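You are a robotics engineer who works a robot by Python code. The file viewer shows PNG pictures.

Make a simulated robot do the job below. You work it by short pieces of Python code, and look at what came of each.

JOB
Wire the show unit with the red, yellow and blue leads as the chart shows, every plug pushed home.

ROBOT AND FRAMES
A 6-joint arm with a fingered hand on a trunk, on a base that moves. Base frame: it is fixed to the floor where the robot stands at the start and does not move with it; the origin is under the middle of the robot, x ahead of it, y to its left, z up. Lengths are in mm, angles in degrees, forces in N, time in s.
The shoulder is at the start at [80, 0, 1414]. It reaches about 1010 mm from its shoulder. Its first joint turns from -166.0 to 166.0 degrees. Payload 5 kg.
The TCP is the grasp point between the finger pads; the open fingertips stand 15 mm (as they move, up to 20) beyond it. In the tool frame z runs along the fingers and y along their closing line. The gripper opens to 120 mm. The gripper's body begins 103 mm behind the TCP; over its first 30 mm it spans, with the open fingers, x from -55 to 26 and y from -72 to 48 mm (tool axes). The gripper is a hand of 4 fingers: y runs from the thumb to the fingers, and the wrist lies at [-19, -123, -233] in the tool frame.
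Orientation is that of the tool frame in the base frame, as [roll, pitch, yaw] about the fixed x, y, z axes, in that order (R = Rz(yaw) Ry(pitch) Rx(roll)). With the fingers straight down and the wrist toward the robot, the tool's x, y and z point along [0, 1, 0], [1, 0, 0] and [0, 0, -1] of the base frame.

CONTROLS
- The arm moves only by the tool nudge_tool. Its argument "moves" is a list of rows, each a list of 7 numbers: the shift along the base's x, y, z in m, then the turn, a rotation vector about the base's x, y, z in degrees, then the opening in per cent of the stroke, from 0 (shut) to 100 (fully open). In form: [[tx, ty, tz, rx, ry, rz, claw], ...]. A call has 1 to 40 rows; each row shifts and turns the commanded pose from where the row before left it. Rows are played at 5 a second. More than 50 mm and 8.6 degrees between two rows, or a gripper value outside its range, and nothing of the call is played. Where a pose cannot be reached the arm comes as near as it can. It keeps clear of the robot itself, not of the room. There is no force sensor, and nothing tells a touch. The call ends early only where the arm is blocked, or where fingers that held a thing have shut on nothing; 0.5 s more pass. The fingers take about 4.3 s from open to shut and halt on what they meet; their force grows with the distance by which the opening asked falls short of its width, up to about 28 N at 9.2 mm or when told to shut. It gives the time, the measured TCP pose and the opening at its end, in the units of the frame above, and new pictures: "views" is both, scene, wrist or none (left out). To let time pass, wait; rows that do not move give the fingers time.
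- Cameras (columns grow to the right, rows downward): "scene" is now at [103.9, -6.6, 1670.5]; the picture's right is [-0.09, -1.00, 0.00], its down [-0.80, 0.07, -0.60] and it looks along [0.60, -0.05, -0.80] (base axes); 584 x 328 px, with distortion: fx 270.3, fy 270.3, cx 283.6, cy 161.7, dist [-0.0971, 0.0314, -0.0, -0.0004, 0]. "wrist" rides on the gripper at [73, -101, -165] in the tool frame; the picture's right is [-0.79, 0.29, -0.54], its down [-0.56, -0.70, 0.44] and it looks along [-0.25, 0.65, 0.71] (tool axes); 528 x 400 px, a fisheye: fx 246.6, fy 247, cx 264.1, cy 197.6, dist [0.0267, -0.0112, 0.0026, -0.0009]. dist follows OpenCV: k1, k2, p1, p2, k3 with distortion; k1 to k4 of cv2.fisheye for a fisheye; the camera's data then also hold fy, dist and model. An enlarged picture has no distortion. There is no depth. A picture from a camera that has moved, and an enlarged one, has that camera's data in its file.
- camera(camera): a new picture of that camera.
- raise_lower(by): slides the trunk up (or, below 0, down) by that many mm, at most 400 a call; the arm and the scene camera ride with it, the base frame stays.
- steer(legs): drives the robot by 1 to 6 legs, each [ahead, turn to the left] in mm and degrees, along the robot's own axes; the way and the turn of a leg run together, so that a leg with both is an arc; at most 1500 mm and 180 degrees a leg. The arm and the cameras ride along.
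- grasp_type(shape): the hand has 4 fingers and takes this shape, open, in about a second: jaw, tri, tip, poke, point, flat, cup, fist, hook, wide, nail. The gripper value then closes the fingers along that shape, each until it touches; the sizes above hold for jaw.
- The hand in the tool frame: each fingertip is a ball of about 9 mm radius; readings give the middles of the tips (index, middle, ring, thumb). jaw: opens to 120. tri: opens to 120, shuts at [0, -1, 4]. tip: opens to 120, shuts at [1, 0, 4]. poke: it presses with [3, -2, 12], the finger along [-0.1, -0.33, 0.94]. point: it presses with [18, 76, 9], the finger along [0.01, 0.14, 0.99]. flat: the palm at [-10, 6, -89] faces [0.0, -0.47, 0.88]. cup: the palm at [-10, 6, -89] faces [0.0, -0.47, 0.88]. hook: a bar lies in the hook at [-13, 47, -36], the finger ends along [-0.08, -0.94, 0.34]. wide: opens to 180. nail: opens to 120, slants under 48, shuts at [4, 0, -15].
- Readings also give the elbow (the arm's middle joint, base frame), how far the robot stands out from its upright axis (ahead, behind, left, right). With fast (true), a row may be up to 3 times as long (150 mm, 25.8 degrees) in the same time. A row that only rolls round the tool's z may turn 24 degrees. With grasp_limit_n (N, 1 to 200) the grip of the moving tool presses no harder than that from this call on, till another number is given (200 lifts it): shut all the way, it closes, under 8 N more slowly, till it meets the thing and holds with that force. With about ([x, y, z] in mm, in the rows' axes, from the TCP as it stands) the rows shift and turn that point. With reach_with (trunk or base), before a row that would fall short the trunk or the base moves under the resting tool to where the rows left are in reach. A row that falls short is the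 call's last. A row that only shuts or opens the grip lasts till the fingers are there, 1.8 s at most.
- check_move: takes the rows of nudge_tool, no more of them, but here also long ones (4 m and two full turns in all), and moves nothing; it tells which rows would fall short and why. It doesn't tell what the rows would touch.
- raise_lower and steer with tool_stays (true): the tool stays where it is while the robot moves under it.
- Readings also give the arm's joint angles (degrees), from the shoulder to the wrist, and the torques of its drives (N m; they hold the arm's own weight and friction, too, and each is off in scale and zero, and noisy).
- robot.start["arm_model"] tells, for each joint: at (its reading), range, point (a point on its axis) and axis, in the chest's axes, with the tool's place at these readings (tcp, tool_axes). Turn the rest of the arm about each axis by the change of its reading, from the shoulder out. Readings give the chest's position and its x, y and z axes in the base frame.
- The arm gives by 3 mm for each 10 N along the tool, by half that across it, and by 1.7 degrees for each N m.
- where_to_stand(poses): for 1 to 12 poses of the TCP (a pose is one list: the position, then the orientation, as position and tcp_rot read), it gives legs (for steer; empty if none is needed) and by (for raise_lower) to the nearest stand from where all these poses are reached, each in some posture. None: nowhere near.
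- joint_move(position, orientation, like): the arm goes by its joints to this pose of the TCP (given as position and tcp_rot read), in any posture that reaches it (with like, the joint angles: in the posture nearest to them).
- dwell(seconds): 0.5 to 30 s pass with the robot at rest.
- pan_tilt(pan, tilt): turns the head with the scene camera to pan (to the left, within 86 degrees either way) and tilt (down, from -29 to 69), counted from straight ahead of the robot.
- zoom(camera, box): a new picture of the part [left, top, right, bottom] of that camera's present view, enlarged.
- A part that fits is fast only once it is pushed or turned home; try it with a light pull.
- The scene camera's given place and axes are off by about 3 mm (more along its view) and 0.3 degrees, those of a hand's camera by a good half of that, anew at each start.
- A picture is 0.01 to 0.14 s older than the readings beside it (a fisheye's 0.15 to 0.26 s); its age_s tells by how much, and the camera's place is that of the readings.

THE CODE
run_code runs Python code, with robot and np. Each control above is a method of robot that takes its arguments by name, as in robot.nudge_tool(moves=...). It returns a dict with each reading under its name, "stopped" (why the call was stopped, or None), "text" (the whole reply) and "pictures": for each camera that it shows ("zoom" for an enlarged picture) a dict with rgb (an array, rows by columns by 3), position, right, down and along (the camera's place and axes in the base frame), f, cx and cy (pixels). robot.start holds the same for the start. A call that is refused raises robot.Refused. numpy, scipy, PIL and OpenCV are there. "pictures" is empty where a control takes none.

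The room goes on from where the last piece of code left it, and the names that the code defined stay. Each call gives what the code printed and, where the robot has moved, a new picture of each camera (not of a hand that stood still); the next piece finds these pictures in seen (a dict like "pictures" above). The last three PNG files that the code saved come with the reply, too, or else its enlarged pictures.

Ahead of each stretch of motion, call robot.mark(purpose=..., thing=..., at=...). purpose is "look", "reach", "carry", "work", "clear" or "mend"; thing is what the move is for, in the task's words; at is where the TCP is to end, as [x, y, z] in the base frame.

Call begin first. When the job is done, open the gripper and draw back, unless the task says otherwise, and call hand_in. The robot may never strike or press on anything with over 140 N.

Request:
begin()

```text
The code runs in /workdir/runs/start0.
clock: 0.0
position: [578.6, -20.1, 1099.4]
tcp_rot: [179.7, 0.0, 90.0]
opening: 119.5
shape: jaw
fingertips: [[7.4, 67.5, 4.1], [-14.4, 69.5, 5.1], [-35.9, 69.1, 0.0], [-0.5, -69.2, 2.1]]
joint angles: [6.1, 21.4, 0.0, 130.9, 4.1, -115.2, -3.1]
joint torques: [0.01, 12.33, 0.57, 5.08, 0.13, 1.68, 0.21]
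elbow: [265.6, -18.5, 1048.7]
trunk travel left (down, up): [-694.0, 146.0]
robot x, y, heading: [-3.5, 1.0, 0.2]
stands out: [670.0, 296.0, 338.0, 338.0]
chest position: [0.1, 0.1, 1414.8]
chest axes: [[1.0, 0.0, -0.0001], [0.0, 1.0, 0.0], [0.0001, 0.0, 1.0]]
head pan, tilt: [-5.0, 53.0]
at 0 s; pictures: scene, wrist
```

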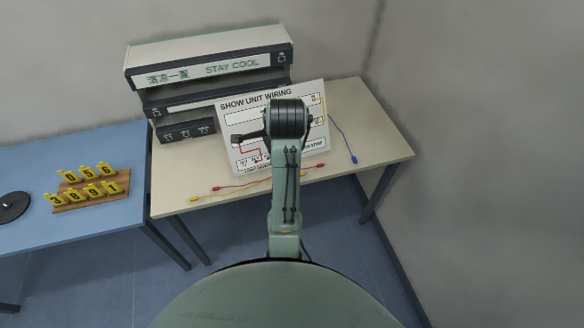

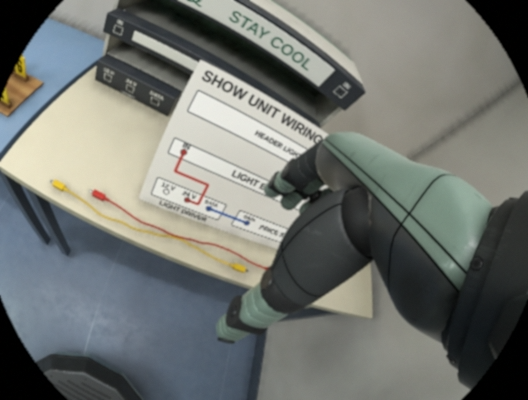

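```python
print(robot.start['text'])
print({k:(v if k not in('pictures','text') else None) for k,v in robot.start.items()})
from PIL import Image
import cv2
def save(p,name):
    Image.fromarray(np.asarray(p['rgb']).astype(np.uint8)).save(name)
def Z(cam,box,name=None):
    r=robot.zoom(camera=cam,box=box)
    p=r['pictures']['zoom']
    if name: save(p,name)
    return p
z1=Z('scene',[200,70,350,185],'z1.png')
z2=Z('wrist',[130,50,330,250],'z2.png')
z3=Z('scene',[110,15,310,155],'z3.png')
print({k:(v if k!='rgb' else v.shape) for k,v in z1.items()})
```

```text
clock: 0.0
position: [578.6, -20.1, 1099.4]
tcp_rot: [179.7, 0.0, 90.0]
opening: 119.5
shape: jaw
fingertips: [[7.4, 67.5, 4.1], [-14.4, 69.5, 5.1], [-35.9, 69.1, 0.0], [-0.5, -69.2, 2.1]]
joint angles: [6.1, 21.4, 0.0, 130.9, 4.1, -115.2, -3.1]
joint torques: [0.01, 12.33, 0.57, 5.08, 0.13, 1.68, 0.21]
elbow: [265.6, -18.5, 1048.7]
trunk travel left (down, up): [-694.0, 146.0]
robot x, y, heading: [-3.5, 1.0, 0.2]
stands out: [670.0, 296.0, 338.0, 338.0]
chest position: [0.1, 0.1, 1414.8]
chest axes: [[1.0, 0.0, -0.0001], [0.0, 1.0, 0.0], [0.0001, 0.0, 1.0]]
head pan, tilt: [-5.0, 53.0]
{'stopped': None, 'text': None, 'clock': 0.0, 'position': [578.6, -20.1, 1099.4], 'tcp_rot': [179.7, 0.0, 90.0], 'opening': 119.5, 'shape': 'jaw', 'fingertips': [[7.4, 67.5, 4.1], [-14.4, 69.5, 5.1], [-35.9, 69.1, 0.0], [-0.5, -69.2, 2.1]], 'joint angles': [6.1, 21.4, 0.0, 130.9, 4.1, -115.2, -3.1], 'joint torques': [0.01, 12.33, 0.57, 5.08, 0.13, 1.68, 0.21], 'elbow': [265.6, -18.5, 1048.7], 'trunk travel left (down, up)': [-694.0, 146.0], 'robot x, y, heading': [-3.5, 1.0, 0.2], 'stands out': [670.0, 296.0, 338.0, 338.0], 'chest position': [0.1, 0.1, 1414.8], 'chest axes': [[1.0, 0.0, -0.0001], [0.0, 1.0, 0.0], [0.0001, 0.0, 1.0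]], 'head pan, tilt': [-5.0, 53.0], 'pictures': None, 'arm_model': {'at': [6.09, 21.39, 0.0, 130.92, 4.08, -115.17, -3.09], 'range': [[-164.0, 164.0], [-66.0, 124.0], [0.0, 0.0], [2.0, 147.0], [-164.0, 164.0], [-115.0, 115.0], [-172.0, 172.0]], 'point': [[79.9, 0.0, 105.1], [79.9, 0.0, 0.1], [124.2, -4.7, -113.6], [263.4, -19.6, -364.8], [347.8, -28.6, -286.5], [454.5, -40.0, -81.8], [496.9, -40.0, -137.6]], 'axis': [[0.0001, 0.0, -1.0], [-0.1061, -0.9944, 0.0], [0.0, 0.0, 0.0], [-0.1061, -0.9944, 0.0], [0.4619, -0.0493, 0.8856], [-0.0433, -0.9985, -0.033], [0.6054, 0.0001, -0.7959]], 'slides': [False, False, False, False, False, False, False], 'tcp': [578.5, -20.5, -314.3], 'tool_axes': [[0.0003, 1.0, 0.0004], [1.0, -0.0003, 0.0045], [0.0045, 0.0004, -1.0]]}}
{'position': array([ 103.9,   -6.6, 1670.5]), 'right': array([-0.088 , -0.9961,  0.    ]), 'down': array([-0.7957,  0.0703, -0.6016]), 'along': array([ 0.5992, -0.0529, -0.7988]), 'f': 755.3, 'cx': 316.5, 'cy': 261.3, 'age_s': 0.036, 'rgb': (327, 584, 3)}
at 0 s; pictures: z1.png, z2.png, z3.png
```

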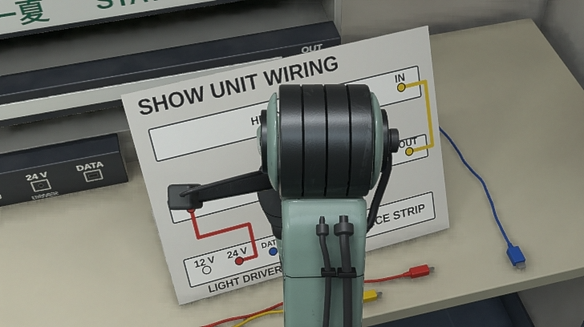

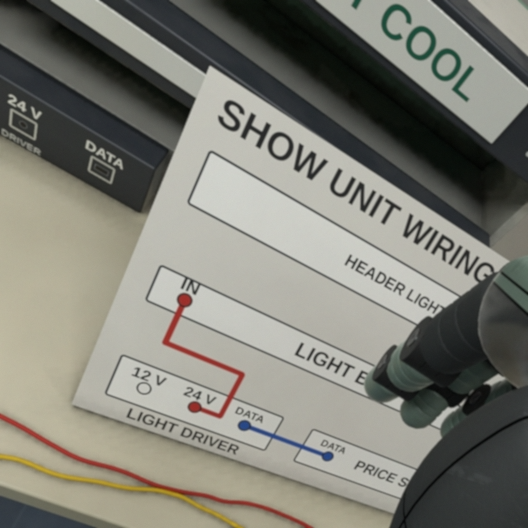

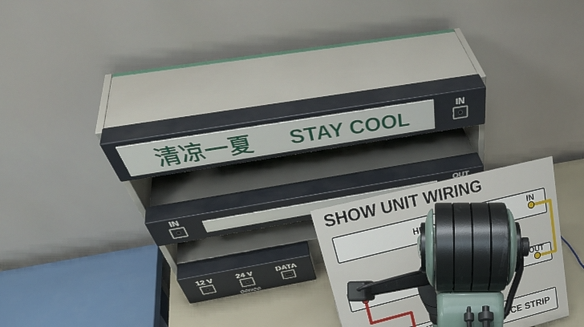

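```python
z1=Z('scene',[175,160,275,215],'z1.png')
z2=Z('scene',[290,85,420,185],'z2.png')
z3=Z('scene',[145,95,235,150],'z3.png')
```

```text
at 0 s; pictures: z1.png, z2.png, z3.png
```

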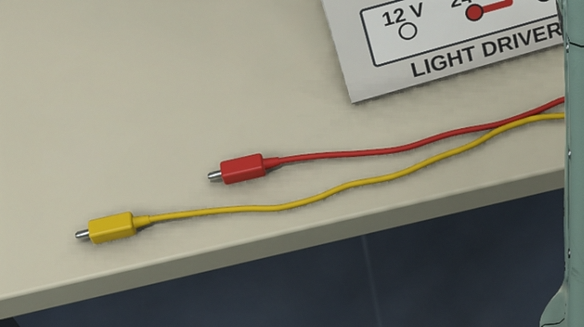

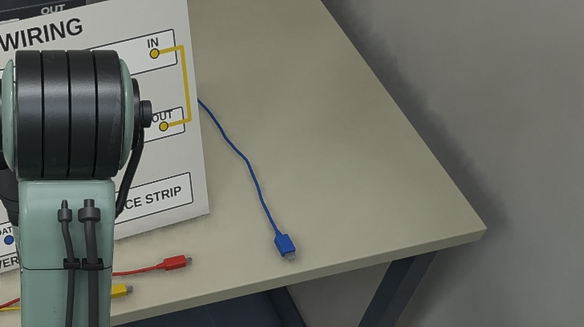

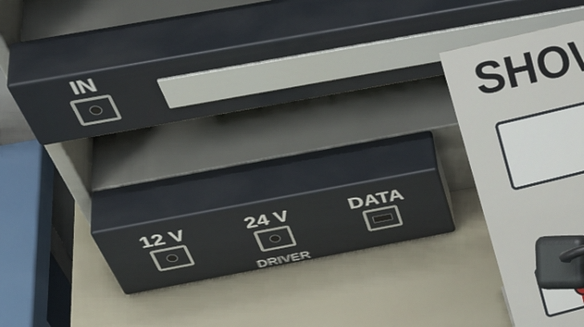

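```python
z1=Z('wrist',[30,150,130,250],'z1.png')
z2=Z('wrist',[90,0,390,300],'z2.png')
z3=Z('wrist',[85,10,185,110],'z3.png')
for c in ('scene','wrist'):
    print({k:(v if k!='rgb' else v.shape) for k,v in robot.start['pictures'][c].items()})
```

```text
{'position': array([ 103.9,   -6.6, 1670.5]), 'right': array([-0.088 , -0.9961,  0.    ]), 'down': array([-0.7957,  0.0703, -0.6016]), 'along': array([ 0.5992, -0.0529, -0.7988]), 'f': 270.3, 'cx': 283.6, 'cy': 161.7, 'fy': 270.3, 'dist': array([-0.0971,  0.0314, -0.    , -0.0004,  0.    ]), 'model': 'radial', 'age_s': 0.036, 'rgb': (328, 584, 3)}
{'position': array([ 476.8,   52.4, 1264.5]), 'right': array([ 0.2864, -0.7882,  0.5446]), 'down': array([-0.6982, -0.561 , -0.4447]), 'along': array([ 0.6561, -0.2529, -0.711 ]), 'f': 246.6, 'cx': 264.1, 'cy': 197.6, 'fy': 247.0, 'dist': array([ 0.0267, -0.0112,  0.0026, -0.0009]), 'model': 'fisheye', 'age_s': 0.181, 'rgb': (400, 528, 3)}
at 0 s; pictures: z1.png, z2.png, z3.png
```

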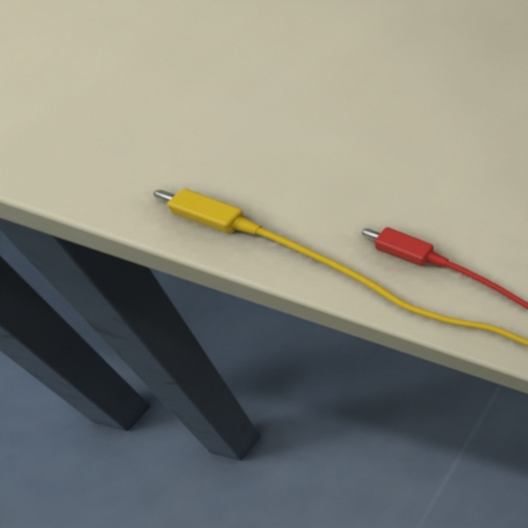

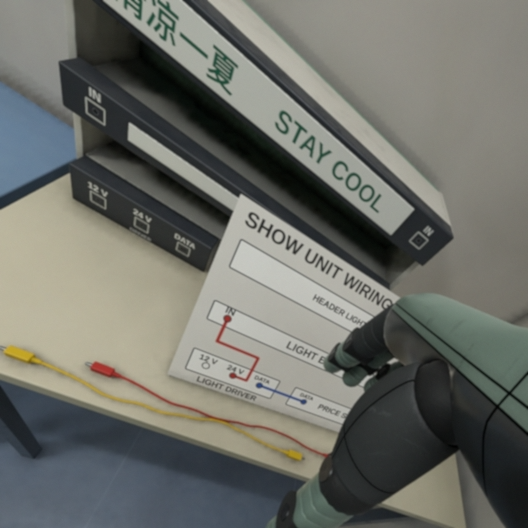

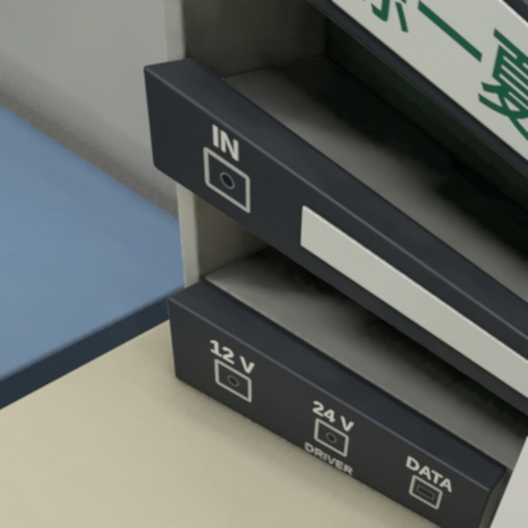

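```python
from scipy.spatial.transform import Rotation as Rot
np.set_printoptions(precision=2,suppress=True,linewidth=150)
def ray(p,u,v):
    f=p['f'];fy=p.get('fy',f)
    if 'dist' in p and p.get('model') is not None:
        K=np.array([[f,0,p['cx']],[0,fy,p['cy']],[0,0,1.]])
        pt=np.array([[[u,v]]],float)
        if p['model']=='fisheye': x,y=cv2.fisheye.undistortPoints(pt,K,np.array(p['dist'],float))[0,0]
        else: x,y=cv2.undistortPoints(pt,K,np.array(p['dist'],float))[0,0]
    else:
        x=(u-p['cx'])/f;y=(v-p['cy'])/fy
    d=x*np.array(p['right'])+y*np.array(p['down'])+np.array(p['along'])
    return np.array(p['position'],float),d/np.linalg.norm(d)
def proj(p,X):
    X=np.atleast_2d(X)-np.array(p['position'])
    M=np.array([p['right'],p['down'],p['along']])
    c=X@np.linalg.inv(M.T).T
    f=p['f'];fy=p.get('fy',f)
    K=np.array([[f,0,p['cx']],[0,fy,p['cy']],[0,0,1.]])
    if p.get('model')=='fisheye':
        return cv2.fisheye.projectPoints(c[:,None,:].copy(),np.zeros(3),np.zeros(3),K,np.array(p['dist'],float))[0][:,0]
    if p.get('model') is not None and 'dist' in p:
        return cv2.projectPoints(c,np.zeros(3),np.zeros(3),K,np.array(p['dist'],float))[0][:,0]
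    return np.c_[f*c[:,0]/c[:,2]+p['cx'],fy*c[:,1]/c[:,2]+p['cy']]
def tri(*rays):
    A=np.zeros((3,3));b=np.zeros(3)
    for o,d in rays:
        M=np.eye(3)-np.outer(d,d);A+=M;b+=M@o
    X=np.linalg.solve(A,b)
    return X,np.array([np.linalg.norm(np.cross(X-o,d)) for o,d in rays])
def onz(p,u,v,z):
    o,d=ray(p,u,v);return o+d*(z-o[2])/d[2]
def onplane(p,u,v,P,n):
    o,d=ray(p,u,v);return o+d*((np.array(P)-o)@n)/(d@n)
w_pl=z1;w_all=z2;w_so=z3
s_pl=Z('scene',[175,160,275,215]);s_r=Z('scene',[290,85,420,185]);s_so=Z('scene',[145,95,235,150])
s_ch=Z('scene',[200,70,350,185]);w_ch=Z('wrist',[130,50,330,250]);s_un=Z('scene',[110,15,310,155])
for n,a,b in [('IN',(s_so,95.5,110),(w_so,227,181)),('12',(s_so,171.5,258),(w_so,233,380)),('24',(s_so,275,238),(w_so,331.5,437)),('DATA',(s_so,383,218),(w_so,426,491)),
 ('ytip',(s_pl,77,236),(w_pl,154,193)),('rtip',(s_pl,209,177),(w_pl,363,232)),('hIN',(s_un,460,112),(w_all,419,240)),
 ('chart TL',(s_ch,121,95),(w_ch,210,66)),('chart BL',(s_ch,179,305),(w_ch,73,405)),('chart 24',(s_ch,239,260.5),(w_ch,194,407)),('chartIN',(s_ch,206.5,269.5),(w_ch,143.5,388)),
 ('driver BL',(s_so,127,294),(w_so,177,377)),('driver TL',(s_so,91,232),(w_so,168,298)),('bar TL',(s_so,8,85),(w_so,144,66)),('bar BL',(s_so,41,145),(w_so,154,166))]:
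    print(n,*tri(ray(*a),ray(*b)))
Image.new('RGB',(8,8)).save('z1.png')
```

```text
IN [906.21 414.69 968.4 ] [0.47 0.47]
12 [902.88 412.35 828.68] [0.55 0.55]
24 [910.47 337.48 834.5 ] [0.42 0.42]
DATA [909.08 255.81 849.68] [0.59 0.59]
ytip [616.11 306.96 794.16] [1.84 1.84]
rtip [654.81 227.21 790.65] [1.82 1.82]
hIN [1008.69  -76.63 1107.71] [2.61 2.61]
chart TL [ 836.61  168.96 1057.03] [1.5 1.5]
chart BL [712.43 136.15 779.63] [1.14 1.14]
chart 24 [769.09  48.51 797.59] [1.48 1.48]
chartIN [749.    94.81 809.22] [2.03 2.03]
driver BL [897.8  453.88 799.08] [0.78 0.78]
driver TL [900.65 456.76 861.59] [0.32 0.32]
bar TL [900.77 457.14 998.04] [0.55 0.55]
bar BL [899.96 456.85 946.95] [0.1 0.1]
at 0 s; pictures: z1.png
```

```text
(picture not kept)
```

```python
from scipy.optimize import least_squares
cs=[ray(s_ch,*q) for q in [(179,305),(449,228),(428,26),(121,95)]]
def fit(z0):
    def res(x):
        yaw,lean,W,H=x[2:6]
        ex=np.array([np.sin(yaw),-np.cos(yaw),0]);n=np.array([np.cos(yaw),np.sin(yaw),0])
        ey=n*np.sin(lean)+np.array([0,0,np.cos(lean)])
        O=np.array([x[0],x[1],z0])
        P=[O,O+W*ex,O+W*ex+H*ey,O+H*ey]
        res.P=np.array(P)
        return np.concatenate([np.cross(p-o,d) for p,(o,d) in zip(P,cs)])
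    s=least_squares(res,[712,136,0.2,0.4,400,300]);print(z0,s.x[:2],np.degrees(s.x[2:4]),s.x[4:],s.cost);print(res.P)
fit(780)
for n,a in [('tableFR',(s_r,486,229)),('edge',(s_pl,0,299)),('edge2',(s_pl,560,163)),('blue',(s_r,286,246)),('red2',(s_r,175,263)),('yel2',(s_r,118,290)),('red1',(s_pl,242,170)),('yel1',(s_pl,111,228))]:
    print(n,onz(*a,780))
for q in [(359,76),(150,218),(147,118),(416,156)]: print(q,onz(robot.start['pictures']['scene'],*q,780))
a=Z('scene',[180,185,230,213],'z1.png');b=Z('scene',[330,140,380,168],'z2.png');c=Z('scene',[270,40,370,130],'z3.png')
```

```text
780 [711.93 134.87] [14.52 29.9 ] [420.98 300.98] 0.008887756052839334
[[ 711.93  134.87  780.  ]
 [ 817.49 -272.66  780.  ]
 [ 962.72 -235.05 1040.93]
 [ 857.15  172.49 1040.93]]
tableFR [ 758.69 -633.22  780.  ]
edge [581.56 353.12 780.  ]
edge2 [650.58  -5.53 780.  ]
blue [ 754.19 -362.36  780.  ]
red2 [ 739.76 -213.45  780.  ]
yel2 [ 704.51 -135.02  780.  ]
red1 [663.84 206.74 780.  ]
yel1 [626.96 289.02 780.  ]
(359, 76) [1327.4  -534.27  780.  ]
(150, 218) [558.69 442.33 780.  ]
(147, 118) [1093.61  569.17  780.  ]
(416, 156) [ 752.38 -634.23  780.  ]
at 0 s; pictures: z1.png, z2.png, z3.png
```

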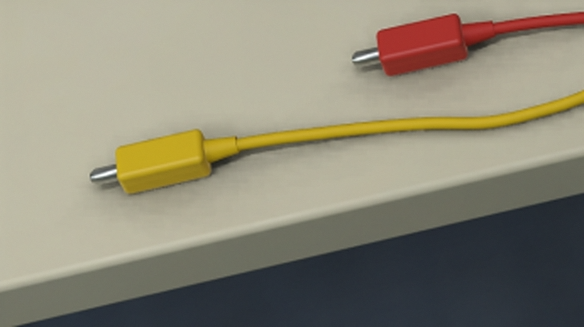

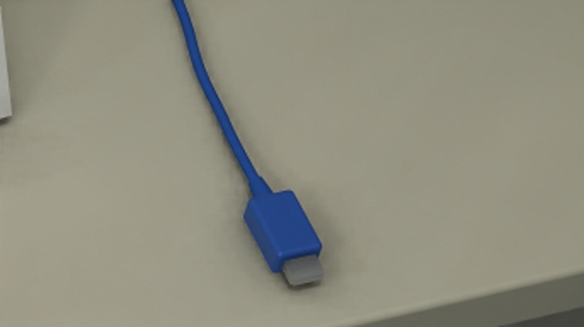

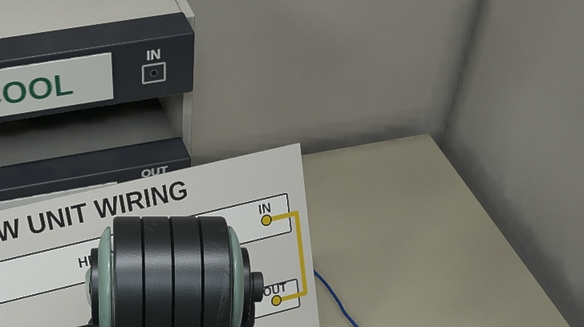

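```python
s_y=a;s_b=b;s_h=c
def up(p,box,k,name,grid=10,pts=None):
    l,t,r,bm=box
    im=np.asarray(p['rgb']).astype(np.uint8)[t:bm,l:r]
    im=cv2.resize(im,None,fx=k,fy=k,interpolation=cv2.INTER_CUBIC).copy()
    if grid:
        for x in range((l//grid+1)*grid,r,grid):
            X=int((x-l+.5)*k);cv2.line(im,(X,0),(X,6),(255,0,255),1)
            if x%(2*grid)==0: cv2.putText(im,str(x),(X-12,18),0,0.35,(255,0,255),1)
        for y in range((t//grid+1)*grid,bm,grid):
            Y=int((y-t+.5)*k);cv2.line(im,(0,Y),(6,Y),(255,0,255),1)
            if y%(2*grid)==0: cv2.putText(im,str(y),(8,Y+4),0,0.35,(255,0,255),1)
    if pts is not None:
        for q in pts:
            cv2.drawMarker(im,(int((q[0]-l+.5)*k),int((q[1]-t+.5)*k)),(0,255,0),cv2.MARKER_CROSS,7,1)
    Image.fromarray(im).save(name)
    return im
w_y=Z('wrist',[38,164,82,208]);w_r=Z('wrist',[78,174,122,218])
up(s_y,(70,105,260,215),5,'z1.png');up(w_y,(60,150,480,400),2,'z2.png',20);up(s_b,(220,165,350,300),6,'z3.png')
print(s_y['f'],w_y['f'])
```

```text
3063.4 1376.7
at 0 s; pictures: z1.png, z2.png, z3.png
```

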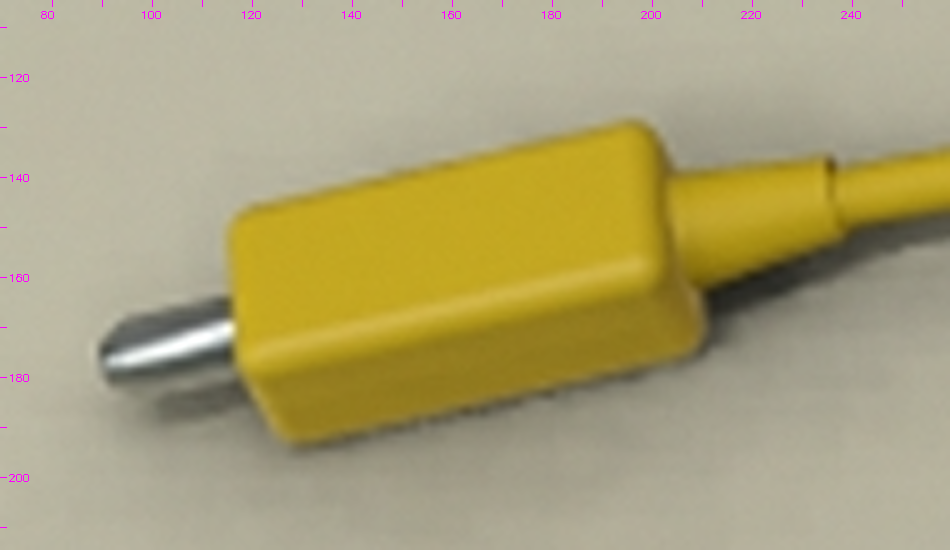

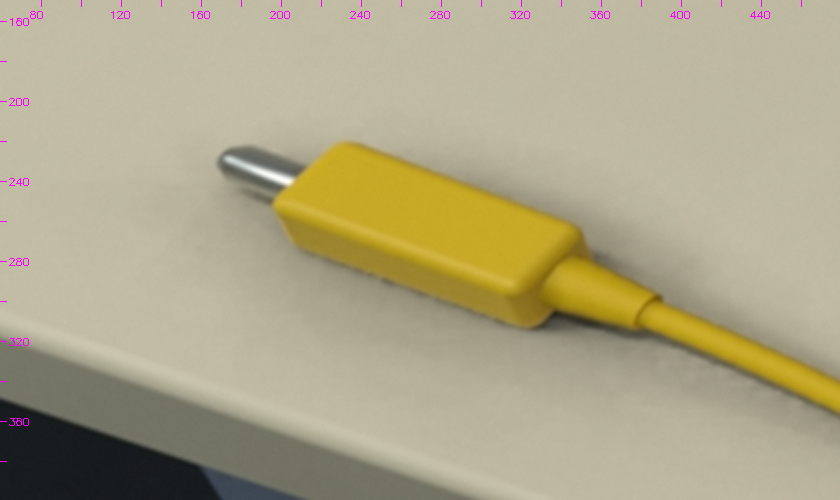

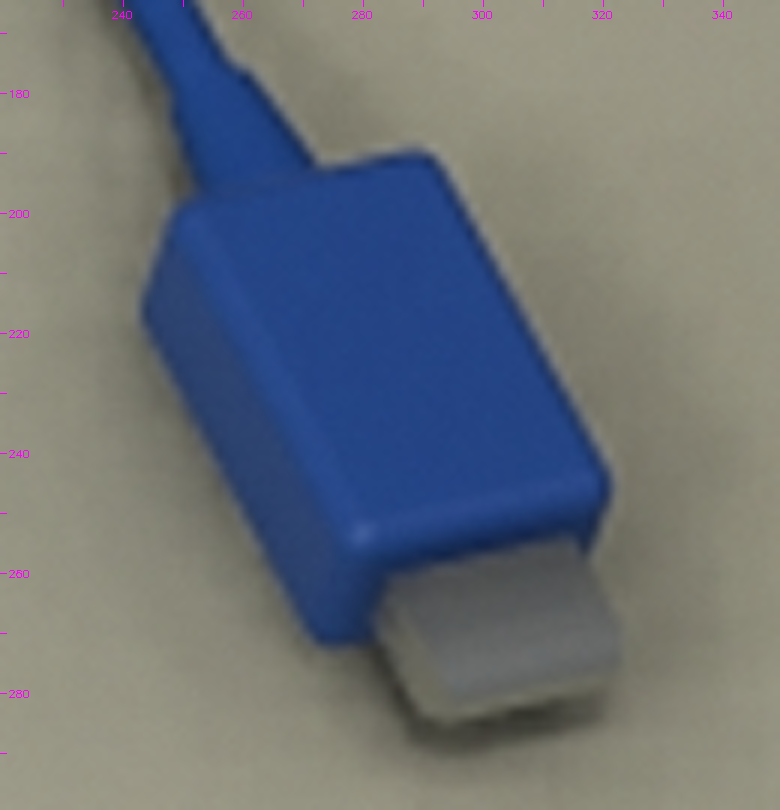

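```python
def fitbox(p,obs,z0,x0):
    # obs: list of (sx,sy,sz,u,v)
    rs=[ray(p,o[3],o[4]) for o in obs]
    def res(x):
        R=Rot.from_euler('z',x[2]).as_matrix();out=[]
        for o,(a,d) in zip(obs,rs):
            P=np.array([x[0],x[1],z0])+R@np.array([o[0]*x[3]/2,o[1]*x[4]/2,o[2]*x[5]])
            out.append(np.cross(P-a,d))
        return np.concatenate(out)
    s=least_squares(res,x0);return s.x,s.cost
x,c_=fitbox(s_y,[(1,-1,1,114.5,147),(1,1,1,118,179),(-1,-1,1,200,127),(-1,1,1,203,160),(1,1,0,127,195),(-1,1,0,212,175)],780,[627,289,1.8,30,14,11]);print(x,np.degrees(x[2]),c_)
print(onz(s_y,89.5,176,786),onz(s_y,238,144,786))
x,c_=fitbox(w_y,[(1,-1,1,231,218),(1,1,1,194,251),(-1,-1,1,353,263),(-1,1,1,318,298),(1,1,0,206,274),(-1,1,0,327,317)],780,[627,289,1.8,30,14,11]);print(x,np.degrees(x[2]),c_)
print(onz(w_y,168,229,786),onz(w_y,384,305,786))
x,c_=fitbox(s_b,[(1,-1,1,279,255),(1,1,1,322,244),(-1,-1,1,249,198),(-1,1,1,291,188),(1,-1,0,273,274),(-1,-1,0,242,216)],780,[754,-362,3.14,30,14,11]);print(x,np.degrees(x[2]),c_)
print(onz(s_b,292,284,786),onz(s_b,321,277,786))
am=robot.start['arm_model']
AP=np.array(am['point']);AX=np.array(am['axis']);Q0=np.array(am['at']);RNG=np.array(am['range'])
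T0=np.array(am['tcp']);R0=Rot.from_matrix(np.array(am['tool_axes']).T).as_matrix()
JI=[0,1,3,4,5,6]
def rod(a,t):
    a=a/np.linalg.norm(a);K=np.array([[0,-a[2],a[1]],[a[2],0,-a[0]],[-a[1],a[0],0]])
    return np.eye(3)+np.sin(t)*K+(1-np.cos(t))*K@K
def fk(q):
    R=np.eye(3);t=np.zeros(3);pts={}
    for i in JI:
        pts[i]=R@AP[i]+t
        Ri=rod(AX[i],np.radians(q[i]-Q0[i]))
        t=t+R@(AP[i]-Ri@AP[i]);R=R@Ri
    return R@T0+t,R@R0,pts
for q in ([0,0,0,0,0,0,0],[0,0,0,90,0,0,0],[0,90,0,0,0,0,0]):
    print(fk(np.array(q,float)))
Image.new('RGB',(8,8)).save('z1.png')
```

```text
[623.8  286.37   1.76  27.32  12.46  10.6 ] 100.59497463001273 0.07228998157874278
[619.91 309.55 786.  ] [627.67 262.49 786.  ]
[624.41 290.01   1.75  27.2   12.32  11.92] 100.30441891397331 0.07624271083180258
[619.59 313.71 786.  ] [629.07 266.87 786.  ]
[ 751.74 -358.37    3.32   26.76   16.65   11.23] 190.32865118764002 0.1387520790094647
[ 727.6  -355.91  786.  ] [ 729.74 -366.99  786.  ]
(array([   37.98,    19.41, -1007.  ]), array([[-0. ,  0.8, -0.6],
       [ 1. ,  0. , -0. ],
       [ 0. , -0.6, -0.8]]), {0: array([ 79.9,   0. , 105.1]), 1: array([79.9, -0. ,  0.1]), 3: array([ 118.65,   -0.03, -406.97]), 4: array([  79.88,   -0.02, -515.75]), 5: array([  79.98,   -0.04, -746.87]), 6: array([  79.97,   -0.04, -816.95])})
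(array([ 718.68,   19.42, -487.64]), array([[-0. ,  0.6,  0.8],
       [ 1. ,  0. , -0. ],
       [-0. ,  0.8, -0.6]]), {0: array([ 79.9,   0. , 105.1]), 1: array([79.9, -0. ,  0.1]), 3: array([ 118.65,   -0.03, -406.97]), 4: array([ 227.42,   -0.02, -445.74]), 5: array([ 458.54,   -0.03, -445.64]), 6: array([ 528.63,   -0.04, -445.65])})
(array([1087.  ,   19.42,  -41.82]), array([[-0. ,  0.6,  0.8],
       [ 1. ,  0. , -0. ],
       [-0. ,  0.8, -0.6]]), {0: array([ 79.9,   0. , 105.1]), 1: array([79.9, -0. ,  0.1]), 3: array([486.97,  -0.02,  38.85]), 4: array([595.75,  -0.02,   0.08]), 5: array([826.87,  -0.03,   0.18]), 6: array([896.95,  -0.04,   0.17])})
at 0 s; pictures: z1.png
```

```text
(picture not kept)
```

```python
robot.mark(purpose='reach',thing='red lead plug',at=[578.6,-20.1,1099.4])
r=robot.grasp_type(shape='tip')
print(r['text'])
```

```text
clock: 0.9
position: [578.6, -20.1, 1099.6]
tcp_rot: [179.6, 0.0, 90.0]
opening: 115.9
shape: tip
fingertips: [[0.2, 63.9, 4.7], [-12.6, -4.2, -50.1], [-32.3, -7.7, -62.9], [-0.1, -69.7, 1.9]]
joint angles: [6.1, 21.4, 0.0, 130.9, 4.0, -115.2, -3.1]
joint torques: [-0.13, 12.16, 0.7, 5.04, 0.13, 1.61, 0.14]
elbow: [265.6, -18.5, 1048.7]
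trunk travel left (down, up): [-694.0, 146.0]
robot x, y, heading: [-3.5, 1.0, 0.2]
stands out: [655.0, 296.0, 338.0, 338.0]
chest position: [-0.0, 0.1, 1414.8]
chest axes: [[1.0, 0.0, 0.0], [0.0, 1.0, 0.0], [0.0, 0.0, 1.0]]
head pan, tilt: [-5.0, 53.0]
at 1 s; pictures: scene, wrist
```

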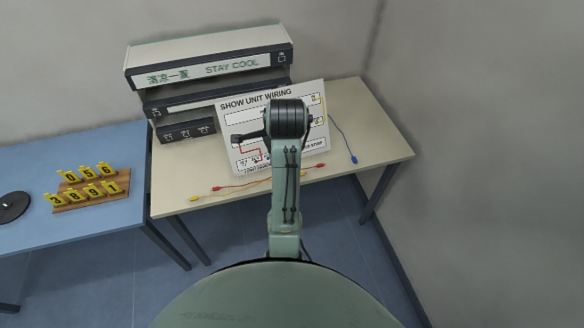

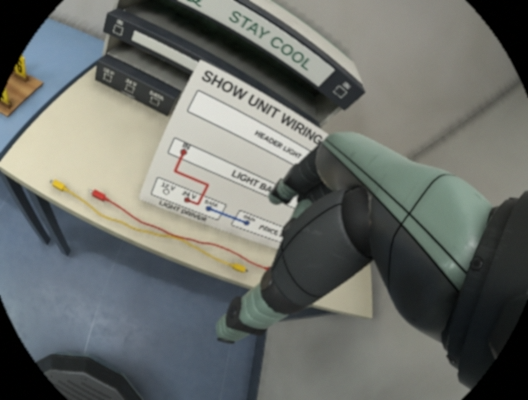

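```python
_,RT0,P0=fk(np.zeros(7));TCP0=fk(np.zeros(7))[0]
WT=RT0.T@(P0[5]-TCP0);print(WT)
L1=np.hypot(38.75,407.07);a1=np.arctan2(38.75,407.07);L2=np.hypot(38.67,339.9);a2=np.arctan2(-38.67,339.9)
def Rz(a): return Rot.from_euler('z',a,degrees=True).as_matrix()
def Ry(a): return Rot.from_euler('y',a,degrees=True).as_matrix()
def Rx(a): return Rot.from_euler('x',a,degrees=True).as_matrix()
def wrap(a): return (a+180)%360-180
def ik(p,R,chest,Rc):
    p=Rc.T@(np.array(p)-chest);R=Rc.T@R
    W=p+R@WT-np.array([79.9,0,0.1]);r=np.hypot(W[0],W[1]);D=np.hypot(r,W[2])
    if D>L1+L2-0.01 or D<abs(L1-L2)+1: return []
    q1=-np.degrees(np.arctan2(W[1],W[0]))
    g=np.arccos((D*D-L1*L1-L2*L2)/(2*L1*L2));b=np.arctan2(L2*np.sin(g),L1+L2*np.cos(g))
    q2=np.degrees(np.arctan2(r,-W[2])-b-a1);q4=np.degrees(g+a1-a2)
    M=(Rz(-q1)@Ry(-q2-q4)).T@R@RT0.T
    e=-Rot.from_matrix(M).as_euler('ZYZ',degrees=True)
    return [np.array([q1,q2,0,q4,e[0],e[1],e[2]]),np.array([q1,q2,0,q4,wrap(e[0]+180),-e[1],wrap(e[2]+180)])]
def margin(q): return min(np.min((q-RNG[:,0])[JI]),np.min((RNG[:,1]-q)[JI]))
def RR(r): return Rot.from_euler('xyz',r['tcp_rot'],degrees=True).as_matrix()
print(ik(r['position'],RR(r),np.array(r['chest position']),np.eye(3)))
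YAW=11.0
def B(n,u=None,z=None):
    v=np.array([n,u,z],float) if u is not None else np.array(n,float)
    return v@Rz(YAW).T
def Tb(p): return np.array(p)@Rz(YAW)
def grip(yaw,th,roll=0,pitch=0):
    # plug direction yaw (table frame), hand leaning back by th, rolled about plug axis (positive: hand to the plug's right)
    return Rz(YAW+yaw)@Ry(pitch)@Rx(roll)@Ry(-th)@np.diag([1,-1,-1.])
print(Tb(grip(0,30)@WT),Tb(grip(0,10,90)@WT))
poses={'red1':((691,76,792),grip(90,30)),'24':((955,157,830),grip(0,30,0)),'red2':((720,80,792),grip(-90,30)),'IN':((955,235,968),grip(0,30,20)),
'yel1':((670,164,792),grip(90,10)),'OUT':((955,-268,968),grip(0,10,90)),'hIN':((955,-268,1108),grip(0,30,30)),'yel2':((680,-300,792),grip(100,30)),
'blue1':((673,-495,792),grip(180,25)),'pD':((955,-60,830),grip(0,25)),'dD':((955,80,830),grip(0,25))}
for st in [(250,0,1415),(300,0,1415),(250,0,1500),(300,0,1500),(330,0,1540)]:
    print(st)
    for k,(p,R) in poses.items():
        s=ik(B(p),R,B(st),Rz(YAW))
        print('  ',k,[(np.round(q[JI]).astype(int).tolist(),round(margin(q))) for q in s])
```

```text
[ -19.44 -122.95 -233.06]
[array([   6.05,   21.18,    0.  ,  130.96,    4.04, -114.86,   -3.1 ]), array([   6.05,   21.18,    0.  ,  130.96, -175.96,  114.86,  176.9 ])]
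[-133.37  122.95  192.12] [ -59.62 -226.15  122.95]
(250, 0, 1415)
   red1 [([14, -19, 110, 37, -61, -13], 37), ([14, -19, 110, -143, 61, 167], 5)]
   24 [([-30, 28, 59, -46, -85, 133], 30), ([-30, 28, 59, 134, 85, -47], 30)]
   red2 [([-23, 28, 53, -10, -127, -150], -12), ([-23, 28, 53, 170, 127, 30], -12)]
   IN [([-30, 31, 83, -30, -101, 126], 14), ([-30, 31, 83, 150, 101, -54], 14)]
   yel1 [([-26, -20, 116, -9, -59, 31], 31), ([-26, -20, 116, 171, 59, -149], -7)]
   OUT []
   hIN [([28, 39, 96, 2, -109, 80], 6), ([28, 39, 96, -178, 109, -100], -14)]
   yel2 [([61, 21, 64, 45, -97, -59], 18), ([61, 21, 64, -135, 97, 121], 18)]
   blue1 []
   pD [([-7, 19, 75, -41, -78, 108], 37), ([-7, 19, 75, 139, 78, -72], 25)]
   dD [([-22, 25, 67, -43, -86, 121], 29), ([-22, 25, 67, 137, 86, -59], 27)]
(300, 0, 1415)
   red1 [([17, -26, 114, 39, -62, -18], 33), ([17, -26, 114, -141, 62, 162], 10)]
   24 [([-32, 21, 71, -46, -91, 132], 24), ([-32, 21, 71, 134, 91, -48], 24)]
   red2 [([-25, 20, 67, -9, -132, -148], -17), ([-25, 20, 67, 171, 132, 32], -17)]
   IN [([-33, 25, 93, -31, -106, 126], 9), ([-33, 25, 93, 149, 106, -54], 9)]
   yel1 [([-32, -26, 120, -14, -58, 39], 27), ([-32, -26, 120, 166, 58, -141], -2)]
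   OUT []
   hIN [([30, 34, 105, 3, -114, 79], 1), ([30, 34, 105, -177, 114, -101], -13)]
   yel2 [([66, 17, 70, 44, -102, -62], 13), ([66, 17, 70, -136, 102, 118], 13)]
   blue1 []
   pD [([-8, 12, 86, -40, -81, 107], 34), ([-8, 12, 86, 140, 81, -73], 24)]
   dD [([-24, 18, 78, -43, -90, 120], 25), ([-24, 18, 78, 137, 90, -60], 25)]
(250, 0, 1500)
   red1 [([14, -16, 93, 43, -51, -24], 50), ([14, -16, 93, -137, 51, 156], 16)]
   24 [([-30, 36, 31, -49, -71, 149], 23), ([-30, 36, 31, 131, 71, -31], 29)]
   red2 []
   IN [([-30, 28, 73, -29, -90, 132], 25), ([-30, 28, 73, 151, 90, -48], 13)]
   yel1 [([-26, -18, 101, -11, -45, 34], 46), ([-26, -18, 101, 169, 45, -146], -5)]
   OUT []
   hIN [([28, 33, 91, 2, -98, 80], 17), ([28, 33, 91, -178, 98, -100], -14)]
   yel2 [([61, 28, 38, 45, -83, -73], 32), ([61, 28, 38, -135, 83, 107], 29)]
   blue1 []
   pD [([-7, 22, 57, -44, -67, 119], 48), ([-7, 22, 57, 136, 67, -61], 28)]
   dD [([-22, 29, 45, -46, -73, 134], 38), ([-22, 29, 45, 134, 73, -46], 30)]
(300, 0, 1500)
   red1 [([17, -23, 98, 45, -51, -29], 43), ([17, -23, 98, -135, 51, 151], 21)]
   24 [([-32, 24, 51, -47, -79, 144], 28), ([-32, 24, 51, 133, 79, -36], 31)]
   red2 [([-25, 26, 42, -7, -113, -145], 2), ([-25, 26, 42, 173, 113, 35], -9)]
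   IN [([-33, 22, 84, -30, -94, 132], 21), ([-33, 22, 84, 150, 94, -48], 14)]
   yel1 [([-32, -24, 105, -17, -45, 43], 42), ([-32, -24, 105, 163, 45, -137], 1)]
   OUT []
   hIN [([30, 27, 101, 3, -103, 78], 12), ([30, 27, 101, -177, 103, -102], -13)]
   yel2 [([66, 22, 47, 43, -89, -74], 26), ([66, 22, 47, -137, 89, 106], 26)]
   blue1 []
   pD [([-8, 13, 70, -43, -70, 117], 45), ([-8, 13, 70, 137, 70, -63], 27)]
   dD [([-24, 20, 60, -44, -79, 131], 36), ([-24, 20, 60, 136, 79, -49], 28)]
(330, 0, 1540)
   red1 [([20, -24, 91, 51, -48, -39], 42), ([20, -24, 91, -129, 48, 141], 31)]
   24 [([-34, 23, 46, -48, -76, 150], 22), ([-34, 23, 46, 132, 76, -30], 32)]
   red2 [([-26, 25, 35, -6, -106, -143], 9), ([-26, 25, 35, 174, 106, 37], -10)]
   IN [([-35, 18, 83, -30, -91, 136], 24), ([-35, 18, 83, 150, 91, -44], 14)]
   yel1 [([-37, -26, 98, -24, -40, 54], 40), ([-37, -26, 98, 156, 40, -126], 8)]
   OUT []
   hIN [([32, 21, 103, 4, -99, 76], 16), ([32, 21, 103, -176, 99, -104], -12)]
   yel2 [([69, 26, 34, 42, -84, -83], 31), ([69, 26, 34, -138, 84, 97], 26)]
   blue1 []
   pD [([-8, 10, 67, -45, -66, 122], 49), ([-8, 10, 67, 135, 66, -58], 29)]
   dD [([-25, 17, 57, -45, -76, 136], 36), ([-25, 17, 57, 135, 76, -44], 29)]
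at 1 s; pictures: none, as the robot has not moved
```

```python
a=Z('wrist',[0,250,200,400],'z1.png')
w0=seen['wrist'];s0=seen['scene']
for z in (0,200,300):
    print(z,[onz(w0,*q,z).round() for q in [(38,362),(80,354),(110,364),(138,385),(145,399)]])
for q in [(359,76),(150,218),(147,118),(416,156)]: print(q,Tb(onz(s0,*q,780)))
for q in [(372,215),(425,328),(189,270),(209,265),(361,224)]: print(q,Tb(onz(s0,*q,0)))
def pose(p,R): return list(map(float,p))+list(map(float,Rot.from_matrix(R).as_euler('xyz',degrees=True)))
print(robot.where_to_stand(poses=[pose(B(p),R) for k,(p,R) in poses.items()])['text'])
```

```text
0 [array([ 96., 273.,   0.]), array([252., 118.,   0.]), array([284., -22.,   0.]), array([ 252., -178.,    0.]), array([ 200., -234.,    0.])]
200 [array([156., 238., 200.]), array([287., 108., 200.]), array([315., -10., 200.]), array([ 288., -141.,  200.]), array([ 244., -188.,  200.])]
300 [array([186., 220., 300.]), array([305., 103., 300.]), array([330.,  -4., 300.]), array([ 306., -123.,  300.]), array([ 266., -166.,  300.])]
(359, 76) [1201.11 -777.74  780.  ]
(150, 218) [632.82 327.6  780.  ]
(147, 118) [1182.14  350.03  780.  ]
(416, 156) [ 617.55 -766.15  780.  ]
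(372, 215) [ 705.72 -827.73    0.  ]
(425, 328) [  -3.83 -804.65    0.  ]
(189, 270) [678.2  404.34   0.  ]
(209, 265) [676.88 281.78   0.  ]
(361, 224) [ 667.4  -726.28    0.  ]
legs: None
by: None
at 1 s; pictures: scene, wrist, z1.png
```

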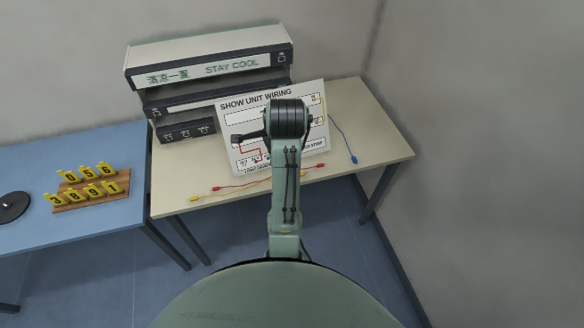

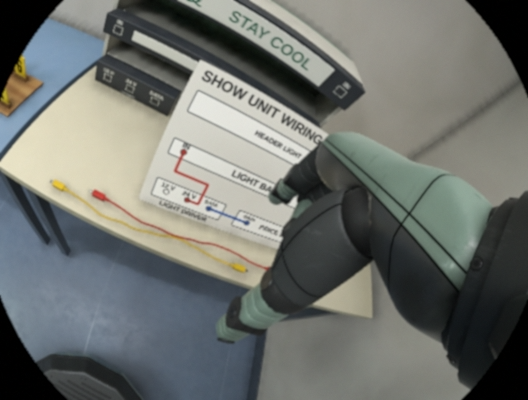

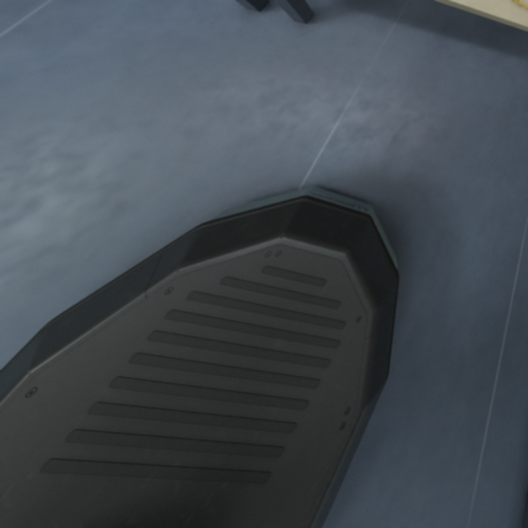

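```python
for st,h in [((320,65,1500),34),((320,65,1530),34),((330,80,1540),38)]:
    print(st)
    for k,(p,R) in poses.items():
        s=ik(B(p),R,B(st),Rz(YAW+h))
        print('  ',k,[(np.round(q[JI]).astype(int).tolist(),round(margin(q))) for q in s[:1]])
s_r1=Z('scene',[196,174,246,202],'z1.png')
up(s_r1,(150,100,350,240),5,'z1.png');up(w_r,(150,150,420,360),3,'z2.png',20)
```

```text
(320, 65, 1500)
   red1 [([77, -16, 93, 48, -71, -46], 44)]
   24 [([13, 14, 66, -47, -75, 132], 40)]
   red2 [([21, 17, 56, -17, -116, -158], -1)]
   IN [([12, 14, 95, -27, -93, 121], 22)]
   yel1 [([36, -29, 107, 14, -42, -6], 37)]
   OUT []
   hIN [([74, 34, 88, 7, -97, 69], 18)]
   yel2 []
   blue1 []
   pD [([40, 12, 72, -40, -62, 105], 53)]
   dD [([22, 13, 70, -43, -73, 120], 42)]
(320, 65, 1530)
   red1 [([77, -14, 86, 49, -68, -50], 47)]
   24 [([13, 16, 58, -48, -71, 137], 35)]
   red2 [([21, 20, 45, -16, -109, -156], 6)]
   IN [([12, 13, 91, -27, -89, 123], 26)]
   yel1 [([36, -28, 101, 15, -37, -8], 38)]
   OUT []
   hIN [([74, 33, 86, 7, -93, 69], 22)]
   yel2 []
   blue1 []
   pD [([40, 13, 65, -42, -57, 110], 58)]
   dD [([22, 14, 63, -45, -69, 124], 46)]
(330, 80, 1540)
   red1 [([85, -13, 83, 49, -70, -54], 45)]
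   24 [([19, 15, 59, -49, -69, 136], 36)]
   red2 [([27, 19, 45, -17, -107, -158], 8)]
   IN [([18, 11, 92, -26, -87, 122], 28)]
   yel1 [([47, -28, 99, 22, -38, -19], 38)]
   OUT []
   hIN [([80, 33, 83, 8, -91, 67], 24)]
   yel2 []
   blue1 []
   pD [([46, 13, 63, -42, -54, 109], 61)]
   dD [([29, 13, 63, -45, -66, 123], 49)]
at 1 s; pictures: z1.png, z2.png
```

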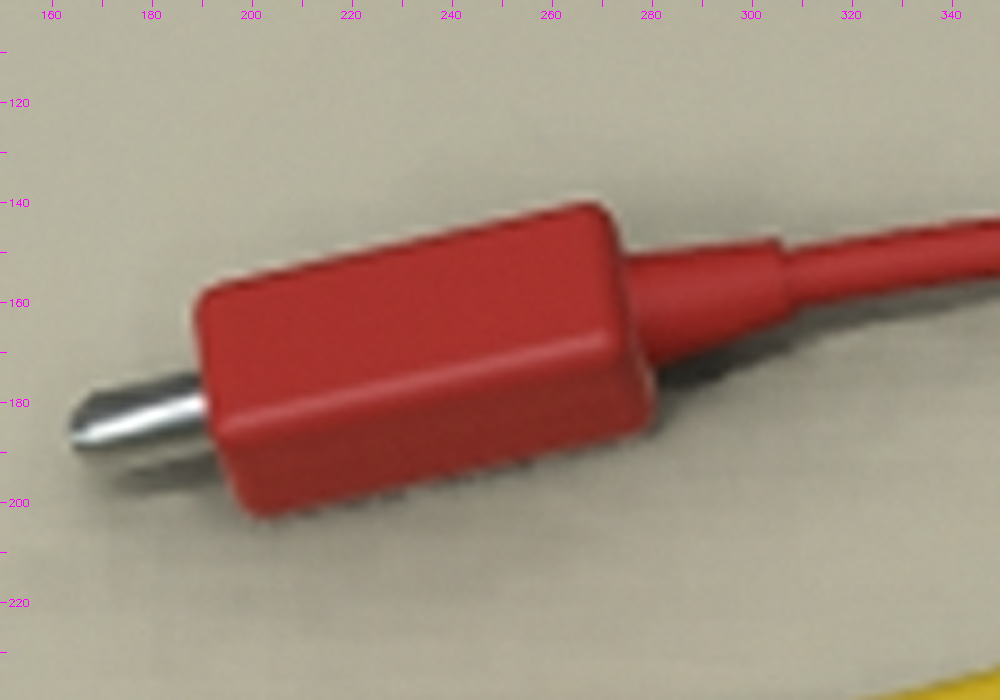

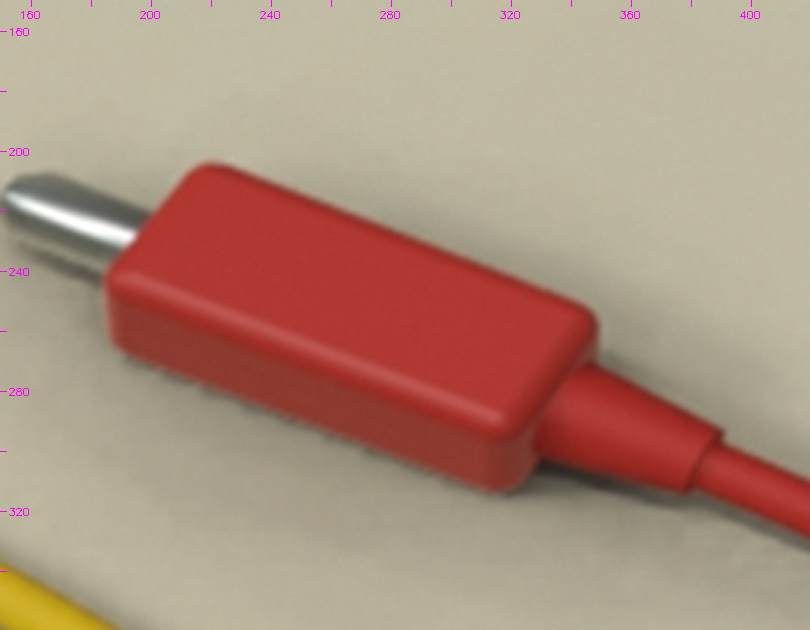

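```python
def ZA(cam,P,half=None,name=None):
    p=robot.camera(camera=cam)['pictures'][cam]
    u,v=proj(p,P)[0];H,W=p['rgb'].shape[:2]
    if half is None: half=40
    hy=half*(328/584) if cam=='scene' else half
    u=np.clip(u,half,W-half);v=np.clip(v,hy,H-hy)
    return Z(cam,[int(round(u-half)),int(round(v-hy)),int(round(u+half)),int(round(v+hy))],name)
def proj(p,X):
    X=np.atleast_2d(X)-np.array(p['position'])
    M=np.array([p['right'],p['down'],p['along']])
    c=X@np.linalg.inv(M)
    f=p['f'];fy=p.get('fy',f)
    K=np.array([[f,0,p['cx']],[0,fy,p['cy']],[0,0,1.]])
    if p.get('model')=='fisheye':
        return cv2.fisheye.projectPoints(c[:,None,:].copy(),np.zeros(3),np.zeros(3),K,np.array(p['dist'],float))[0][:,0]
    if p.get('model') is not None and 'dist' in p:
        return cv2.projectPoints(c,np.zeros(3),np.zeros(3),K,np.array(p['dist'],float))[0][:,0]
    return np.c_[f*c[:,0]/c[:,2]+p['cx'],fy*c[:,1]/c[:,2]+p['cy']]
LM={'IN':(906,415,968),'12':(903,412,829),'24':(910,337,834),'dD':(909,256,850),'hIN':(1009,-77,1108),'cTL':(857,172,1041),'cTR':(963,-235,1041),'cBL':(712,135,780),'cBR':(817,-273,780),'red1':(660,205,786),'yel1':(624,286,786),'red2':(736,-212,786),'yel2':(701,-134,786),'blue1':(752,-358,786)}
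V0={k:(ZA('scene',P,30),ZA('wrist',P,25)) for k,P in LM.items()}
robot.mark(purpose='reach',thing='red lead plug',at=[725,520,1215])
r=robot.raise_lower(by=115)
r=robot.steer(legs=[[335,45]]);print(r['text'])
r=robot.pan_tilt(pan=-38,tilt=60);print(r['text'])
Image.new('RGB',(8,8)).save('z1.png')
```

```text
clock: 6.0
position: [735.3, 513.1, 1215.4]
tcp_rot: [179.8, 0.1, 134.1]
opening: 115.9
shape: tip
fingertips: [[0.2, 63.9, 4.7], [-11.9, -4.0, -55.8], [-32.6, -8.7, -64.5], [-0.1, -69.7, 1.9]]
joint angles: [6.0, 21.4, 0.0, 131.0, 4.1, -115.3, -3.1]
joint torques: [0.13, 12.18, 0.47, 4.79, -0.02, 1.42, 0.25]
elbow: [509.3, 292.6, 1161.1]
trunk travel left (down, up): [-808.0, 32.0]
robot x, y, heading: [304.2, 120.7, 44.1]
stands out: [655.0, 296.0, 338.0, 338.0]
chest position: [307.3, 124.4, 1529.0]
chest axes: [[0.7176, 0.6964, -0.0007], [-0.6964, 0.7176, -0.0002], [0.0004, 0.0006, 1.0]]
head pan, tilt: [-5.0, 53.0]
clock: 7.4
position: [734.3, 511.9, 1215.6]
tcp_rot: [179.8, 0.1, 134.1]
opening: 115.9
shape: tip
fingertips: [[0.2, 63.9, 4.7], [-11.9, -4.0, -55.8], [-32.6, -8.7, -64.5], [-0.1, -69.7, 1.9]]
joint angles: [6.0, 21.4, 0.0, 131.0, 4.0, -115.3, -3.1]
joint torques: [0.17, 12.26, 0.33, 4.44, 0.12, 1.56, 0.13]
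elbow: [507.4, 295.6, 1163.7]
trunk travel left (down, up): [-808.0, 32.0]
robot x, y, heading: [304.2, 120.7, 44.2]
stands out: [655.0, 296.0, 338.0, 338.0]
chest position: [305.5, 124.1, 1528.4]
chest axes: [[0.7173, 0.6967, 0.0], [-0.6967, 0.7173, 0.0001], [0.0, -0.0001, 1.0]]
head pan, tilt: [-38.1, 60.0]
at 7 s; pictures: scene, wrist, z1.png
```

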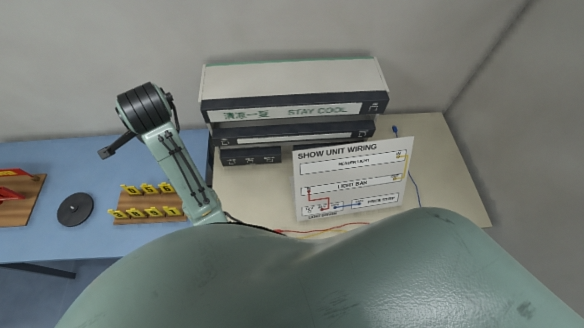

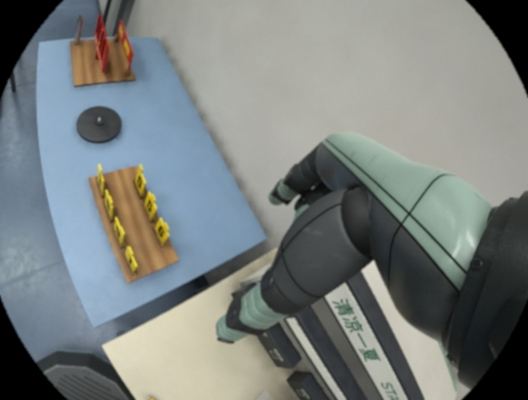

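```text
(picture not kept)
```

```python
s1=seen['scene'];w1=seen['wrist']
a=Z('scene',[270,110,450,225],'z1.png')
b=Z('wrist',[230,280,350,400],'z2.png')
c=Z('scene',[200,85,400,185],'z3.png')
```

```text
at 7 s; pictures: z1.png, z2.png, z3.png
```

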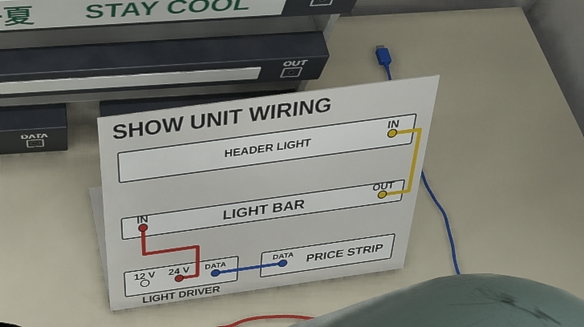

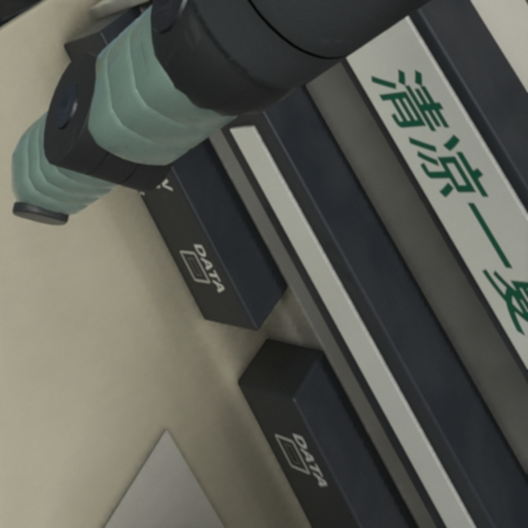

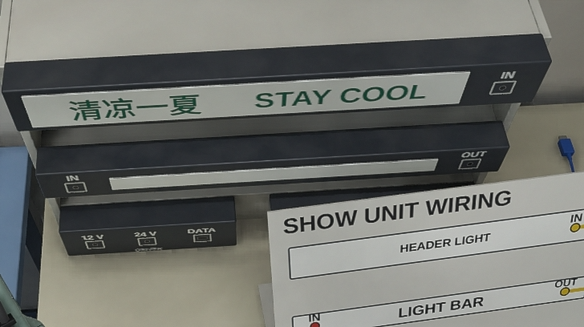

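```python
s1_ch=a;w1_d=b
LM['OUT']=(1000,-70,968)
V1={k:ZA('scene',P,30) for k,P in LM.items() if k in('IN','12','24','dD','hIN','cTL','cTR','cBL','cBR','OUT')}
def mont(items,name,half=45,k=4,cols=4):
    # items: (label,pic,center px)
    T=[]
    for lab,p,c in items:
        l,t=int(round(c[0]))-half,int(round(c[1]))-half
        im=cv2.copyMakeBorder(np.asarray(p['rgb']).astype(np.uint8),600,600,600,600,cv2.BORDER_CONSTANT)[t+600:t+600+2*half,l+600:l+600+2*half]
        im=cv2.resize(im,None,fx=k,fy=k,interpolation=cv2.INTER_CUBIC)
        im=(255*(im/255.)**0.7).astype(np.uint8).copy()
        for x in range((l//10+1)*10,l+2*half,10):
            X=int((x-l+.5)*k);cv2.line(im,(X,0),(X,6),(255,0,255),1)
            if x%20==0: cv2.putText(im,str(x),(X-12,18),0,0.35,(255,0,255),1)
        for y in range((t//10+1)*10,t+2*half,10):
            Y=int((y-t+.5)*k);cv2.line(im,(0,Y),(6,Y),(255,0,255),1)
            if y%20==0: cv2.putText(im,str(y),(8,Y+4),0,0.35,(255,0,255),1)
        cv2.drawMarker(im,(int((c[0]-l+.5)*k),int((c[1]-t+.5)*k)),(0,255,0),cv2.MARKER_CROSS,9,1)
        cv2.putText(im,'%s (%.1f,%.1f)'%(lab,c[0],c[1]),(30,2*half*k-8),0,0.45,(0,255,255),1)
        T.append(im)
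    while len(T)%cols: T.append(0*T[0])
    Image.fromarray(np.vstack([np.hstack(T[i:i+cols]) for i in range(0,len(T),cols)])).save(name)
it=[]
for k in ('IN','24','dD','hIN'): it.append((k,V0[k][0],proj(V0[k][0],LM[k])[0]))
for k in ('IN','24','dD','hIN'): it.append((k,V0[k][1],proj(V0[k][1],LM[k])[0]))
for k in ('IN','24','dD','hIN'): it.append((k,V1[k],proj(V1[k],LM[k])[0]))
mont(it,'z1.png',half=60,k=3)
```

```text
at 7 s; pictures: z1.png
```

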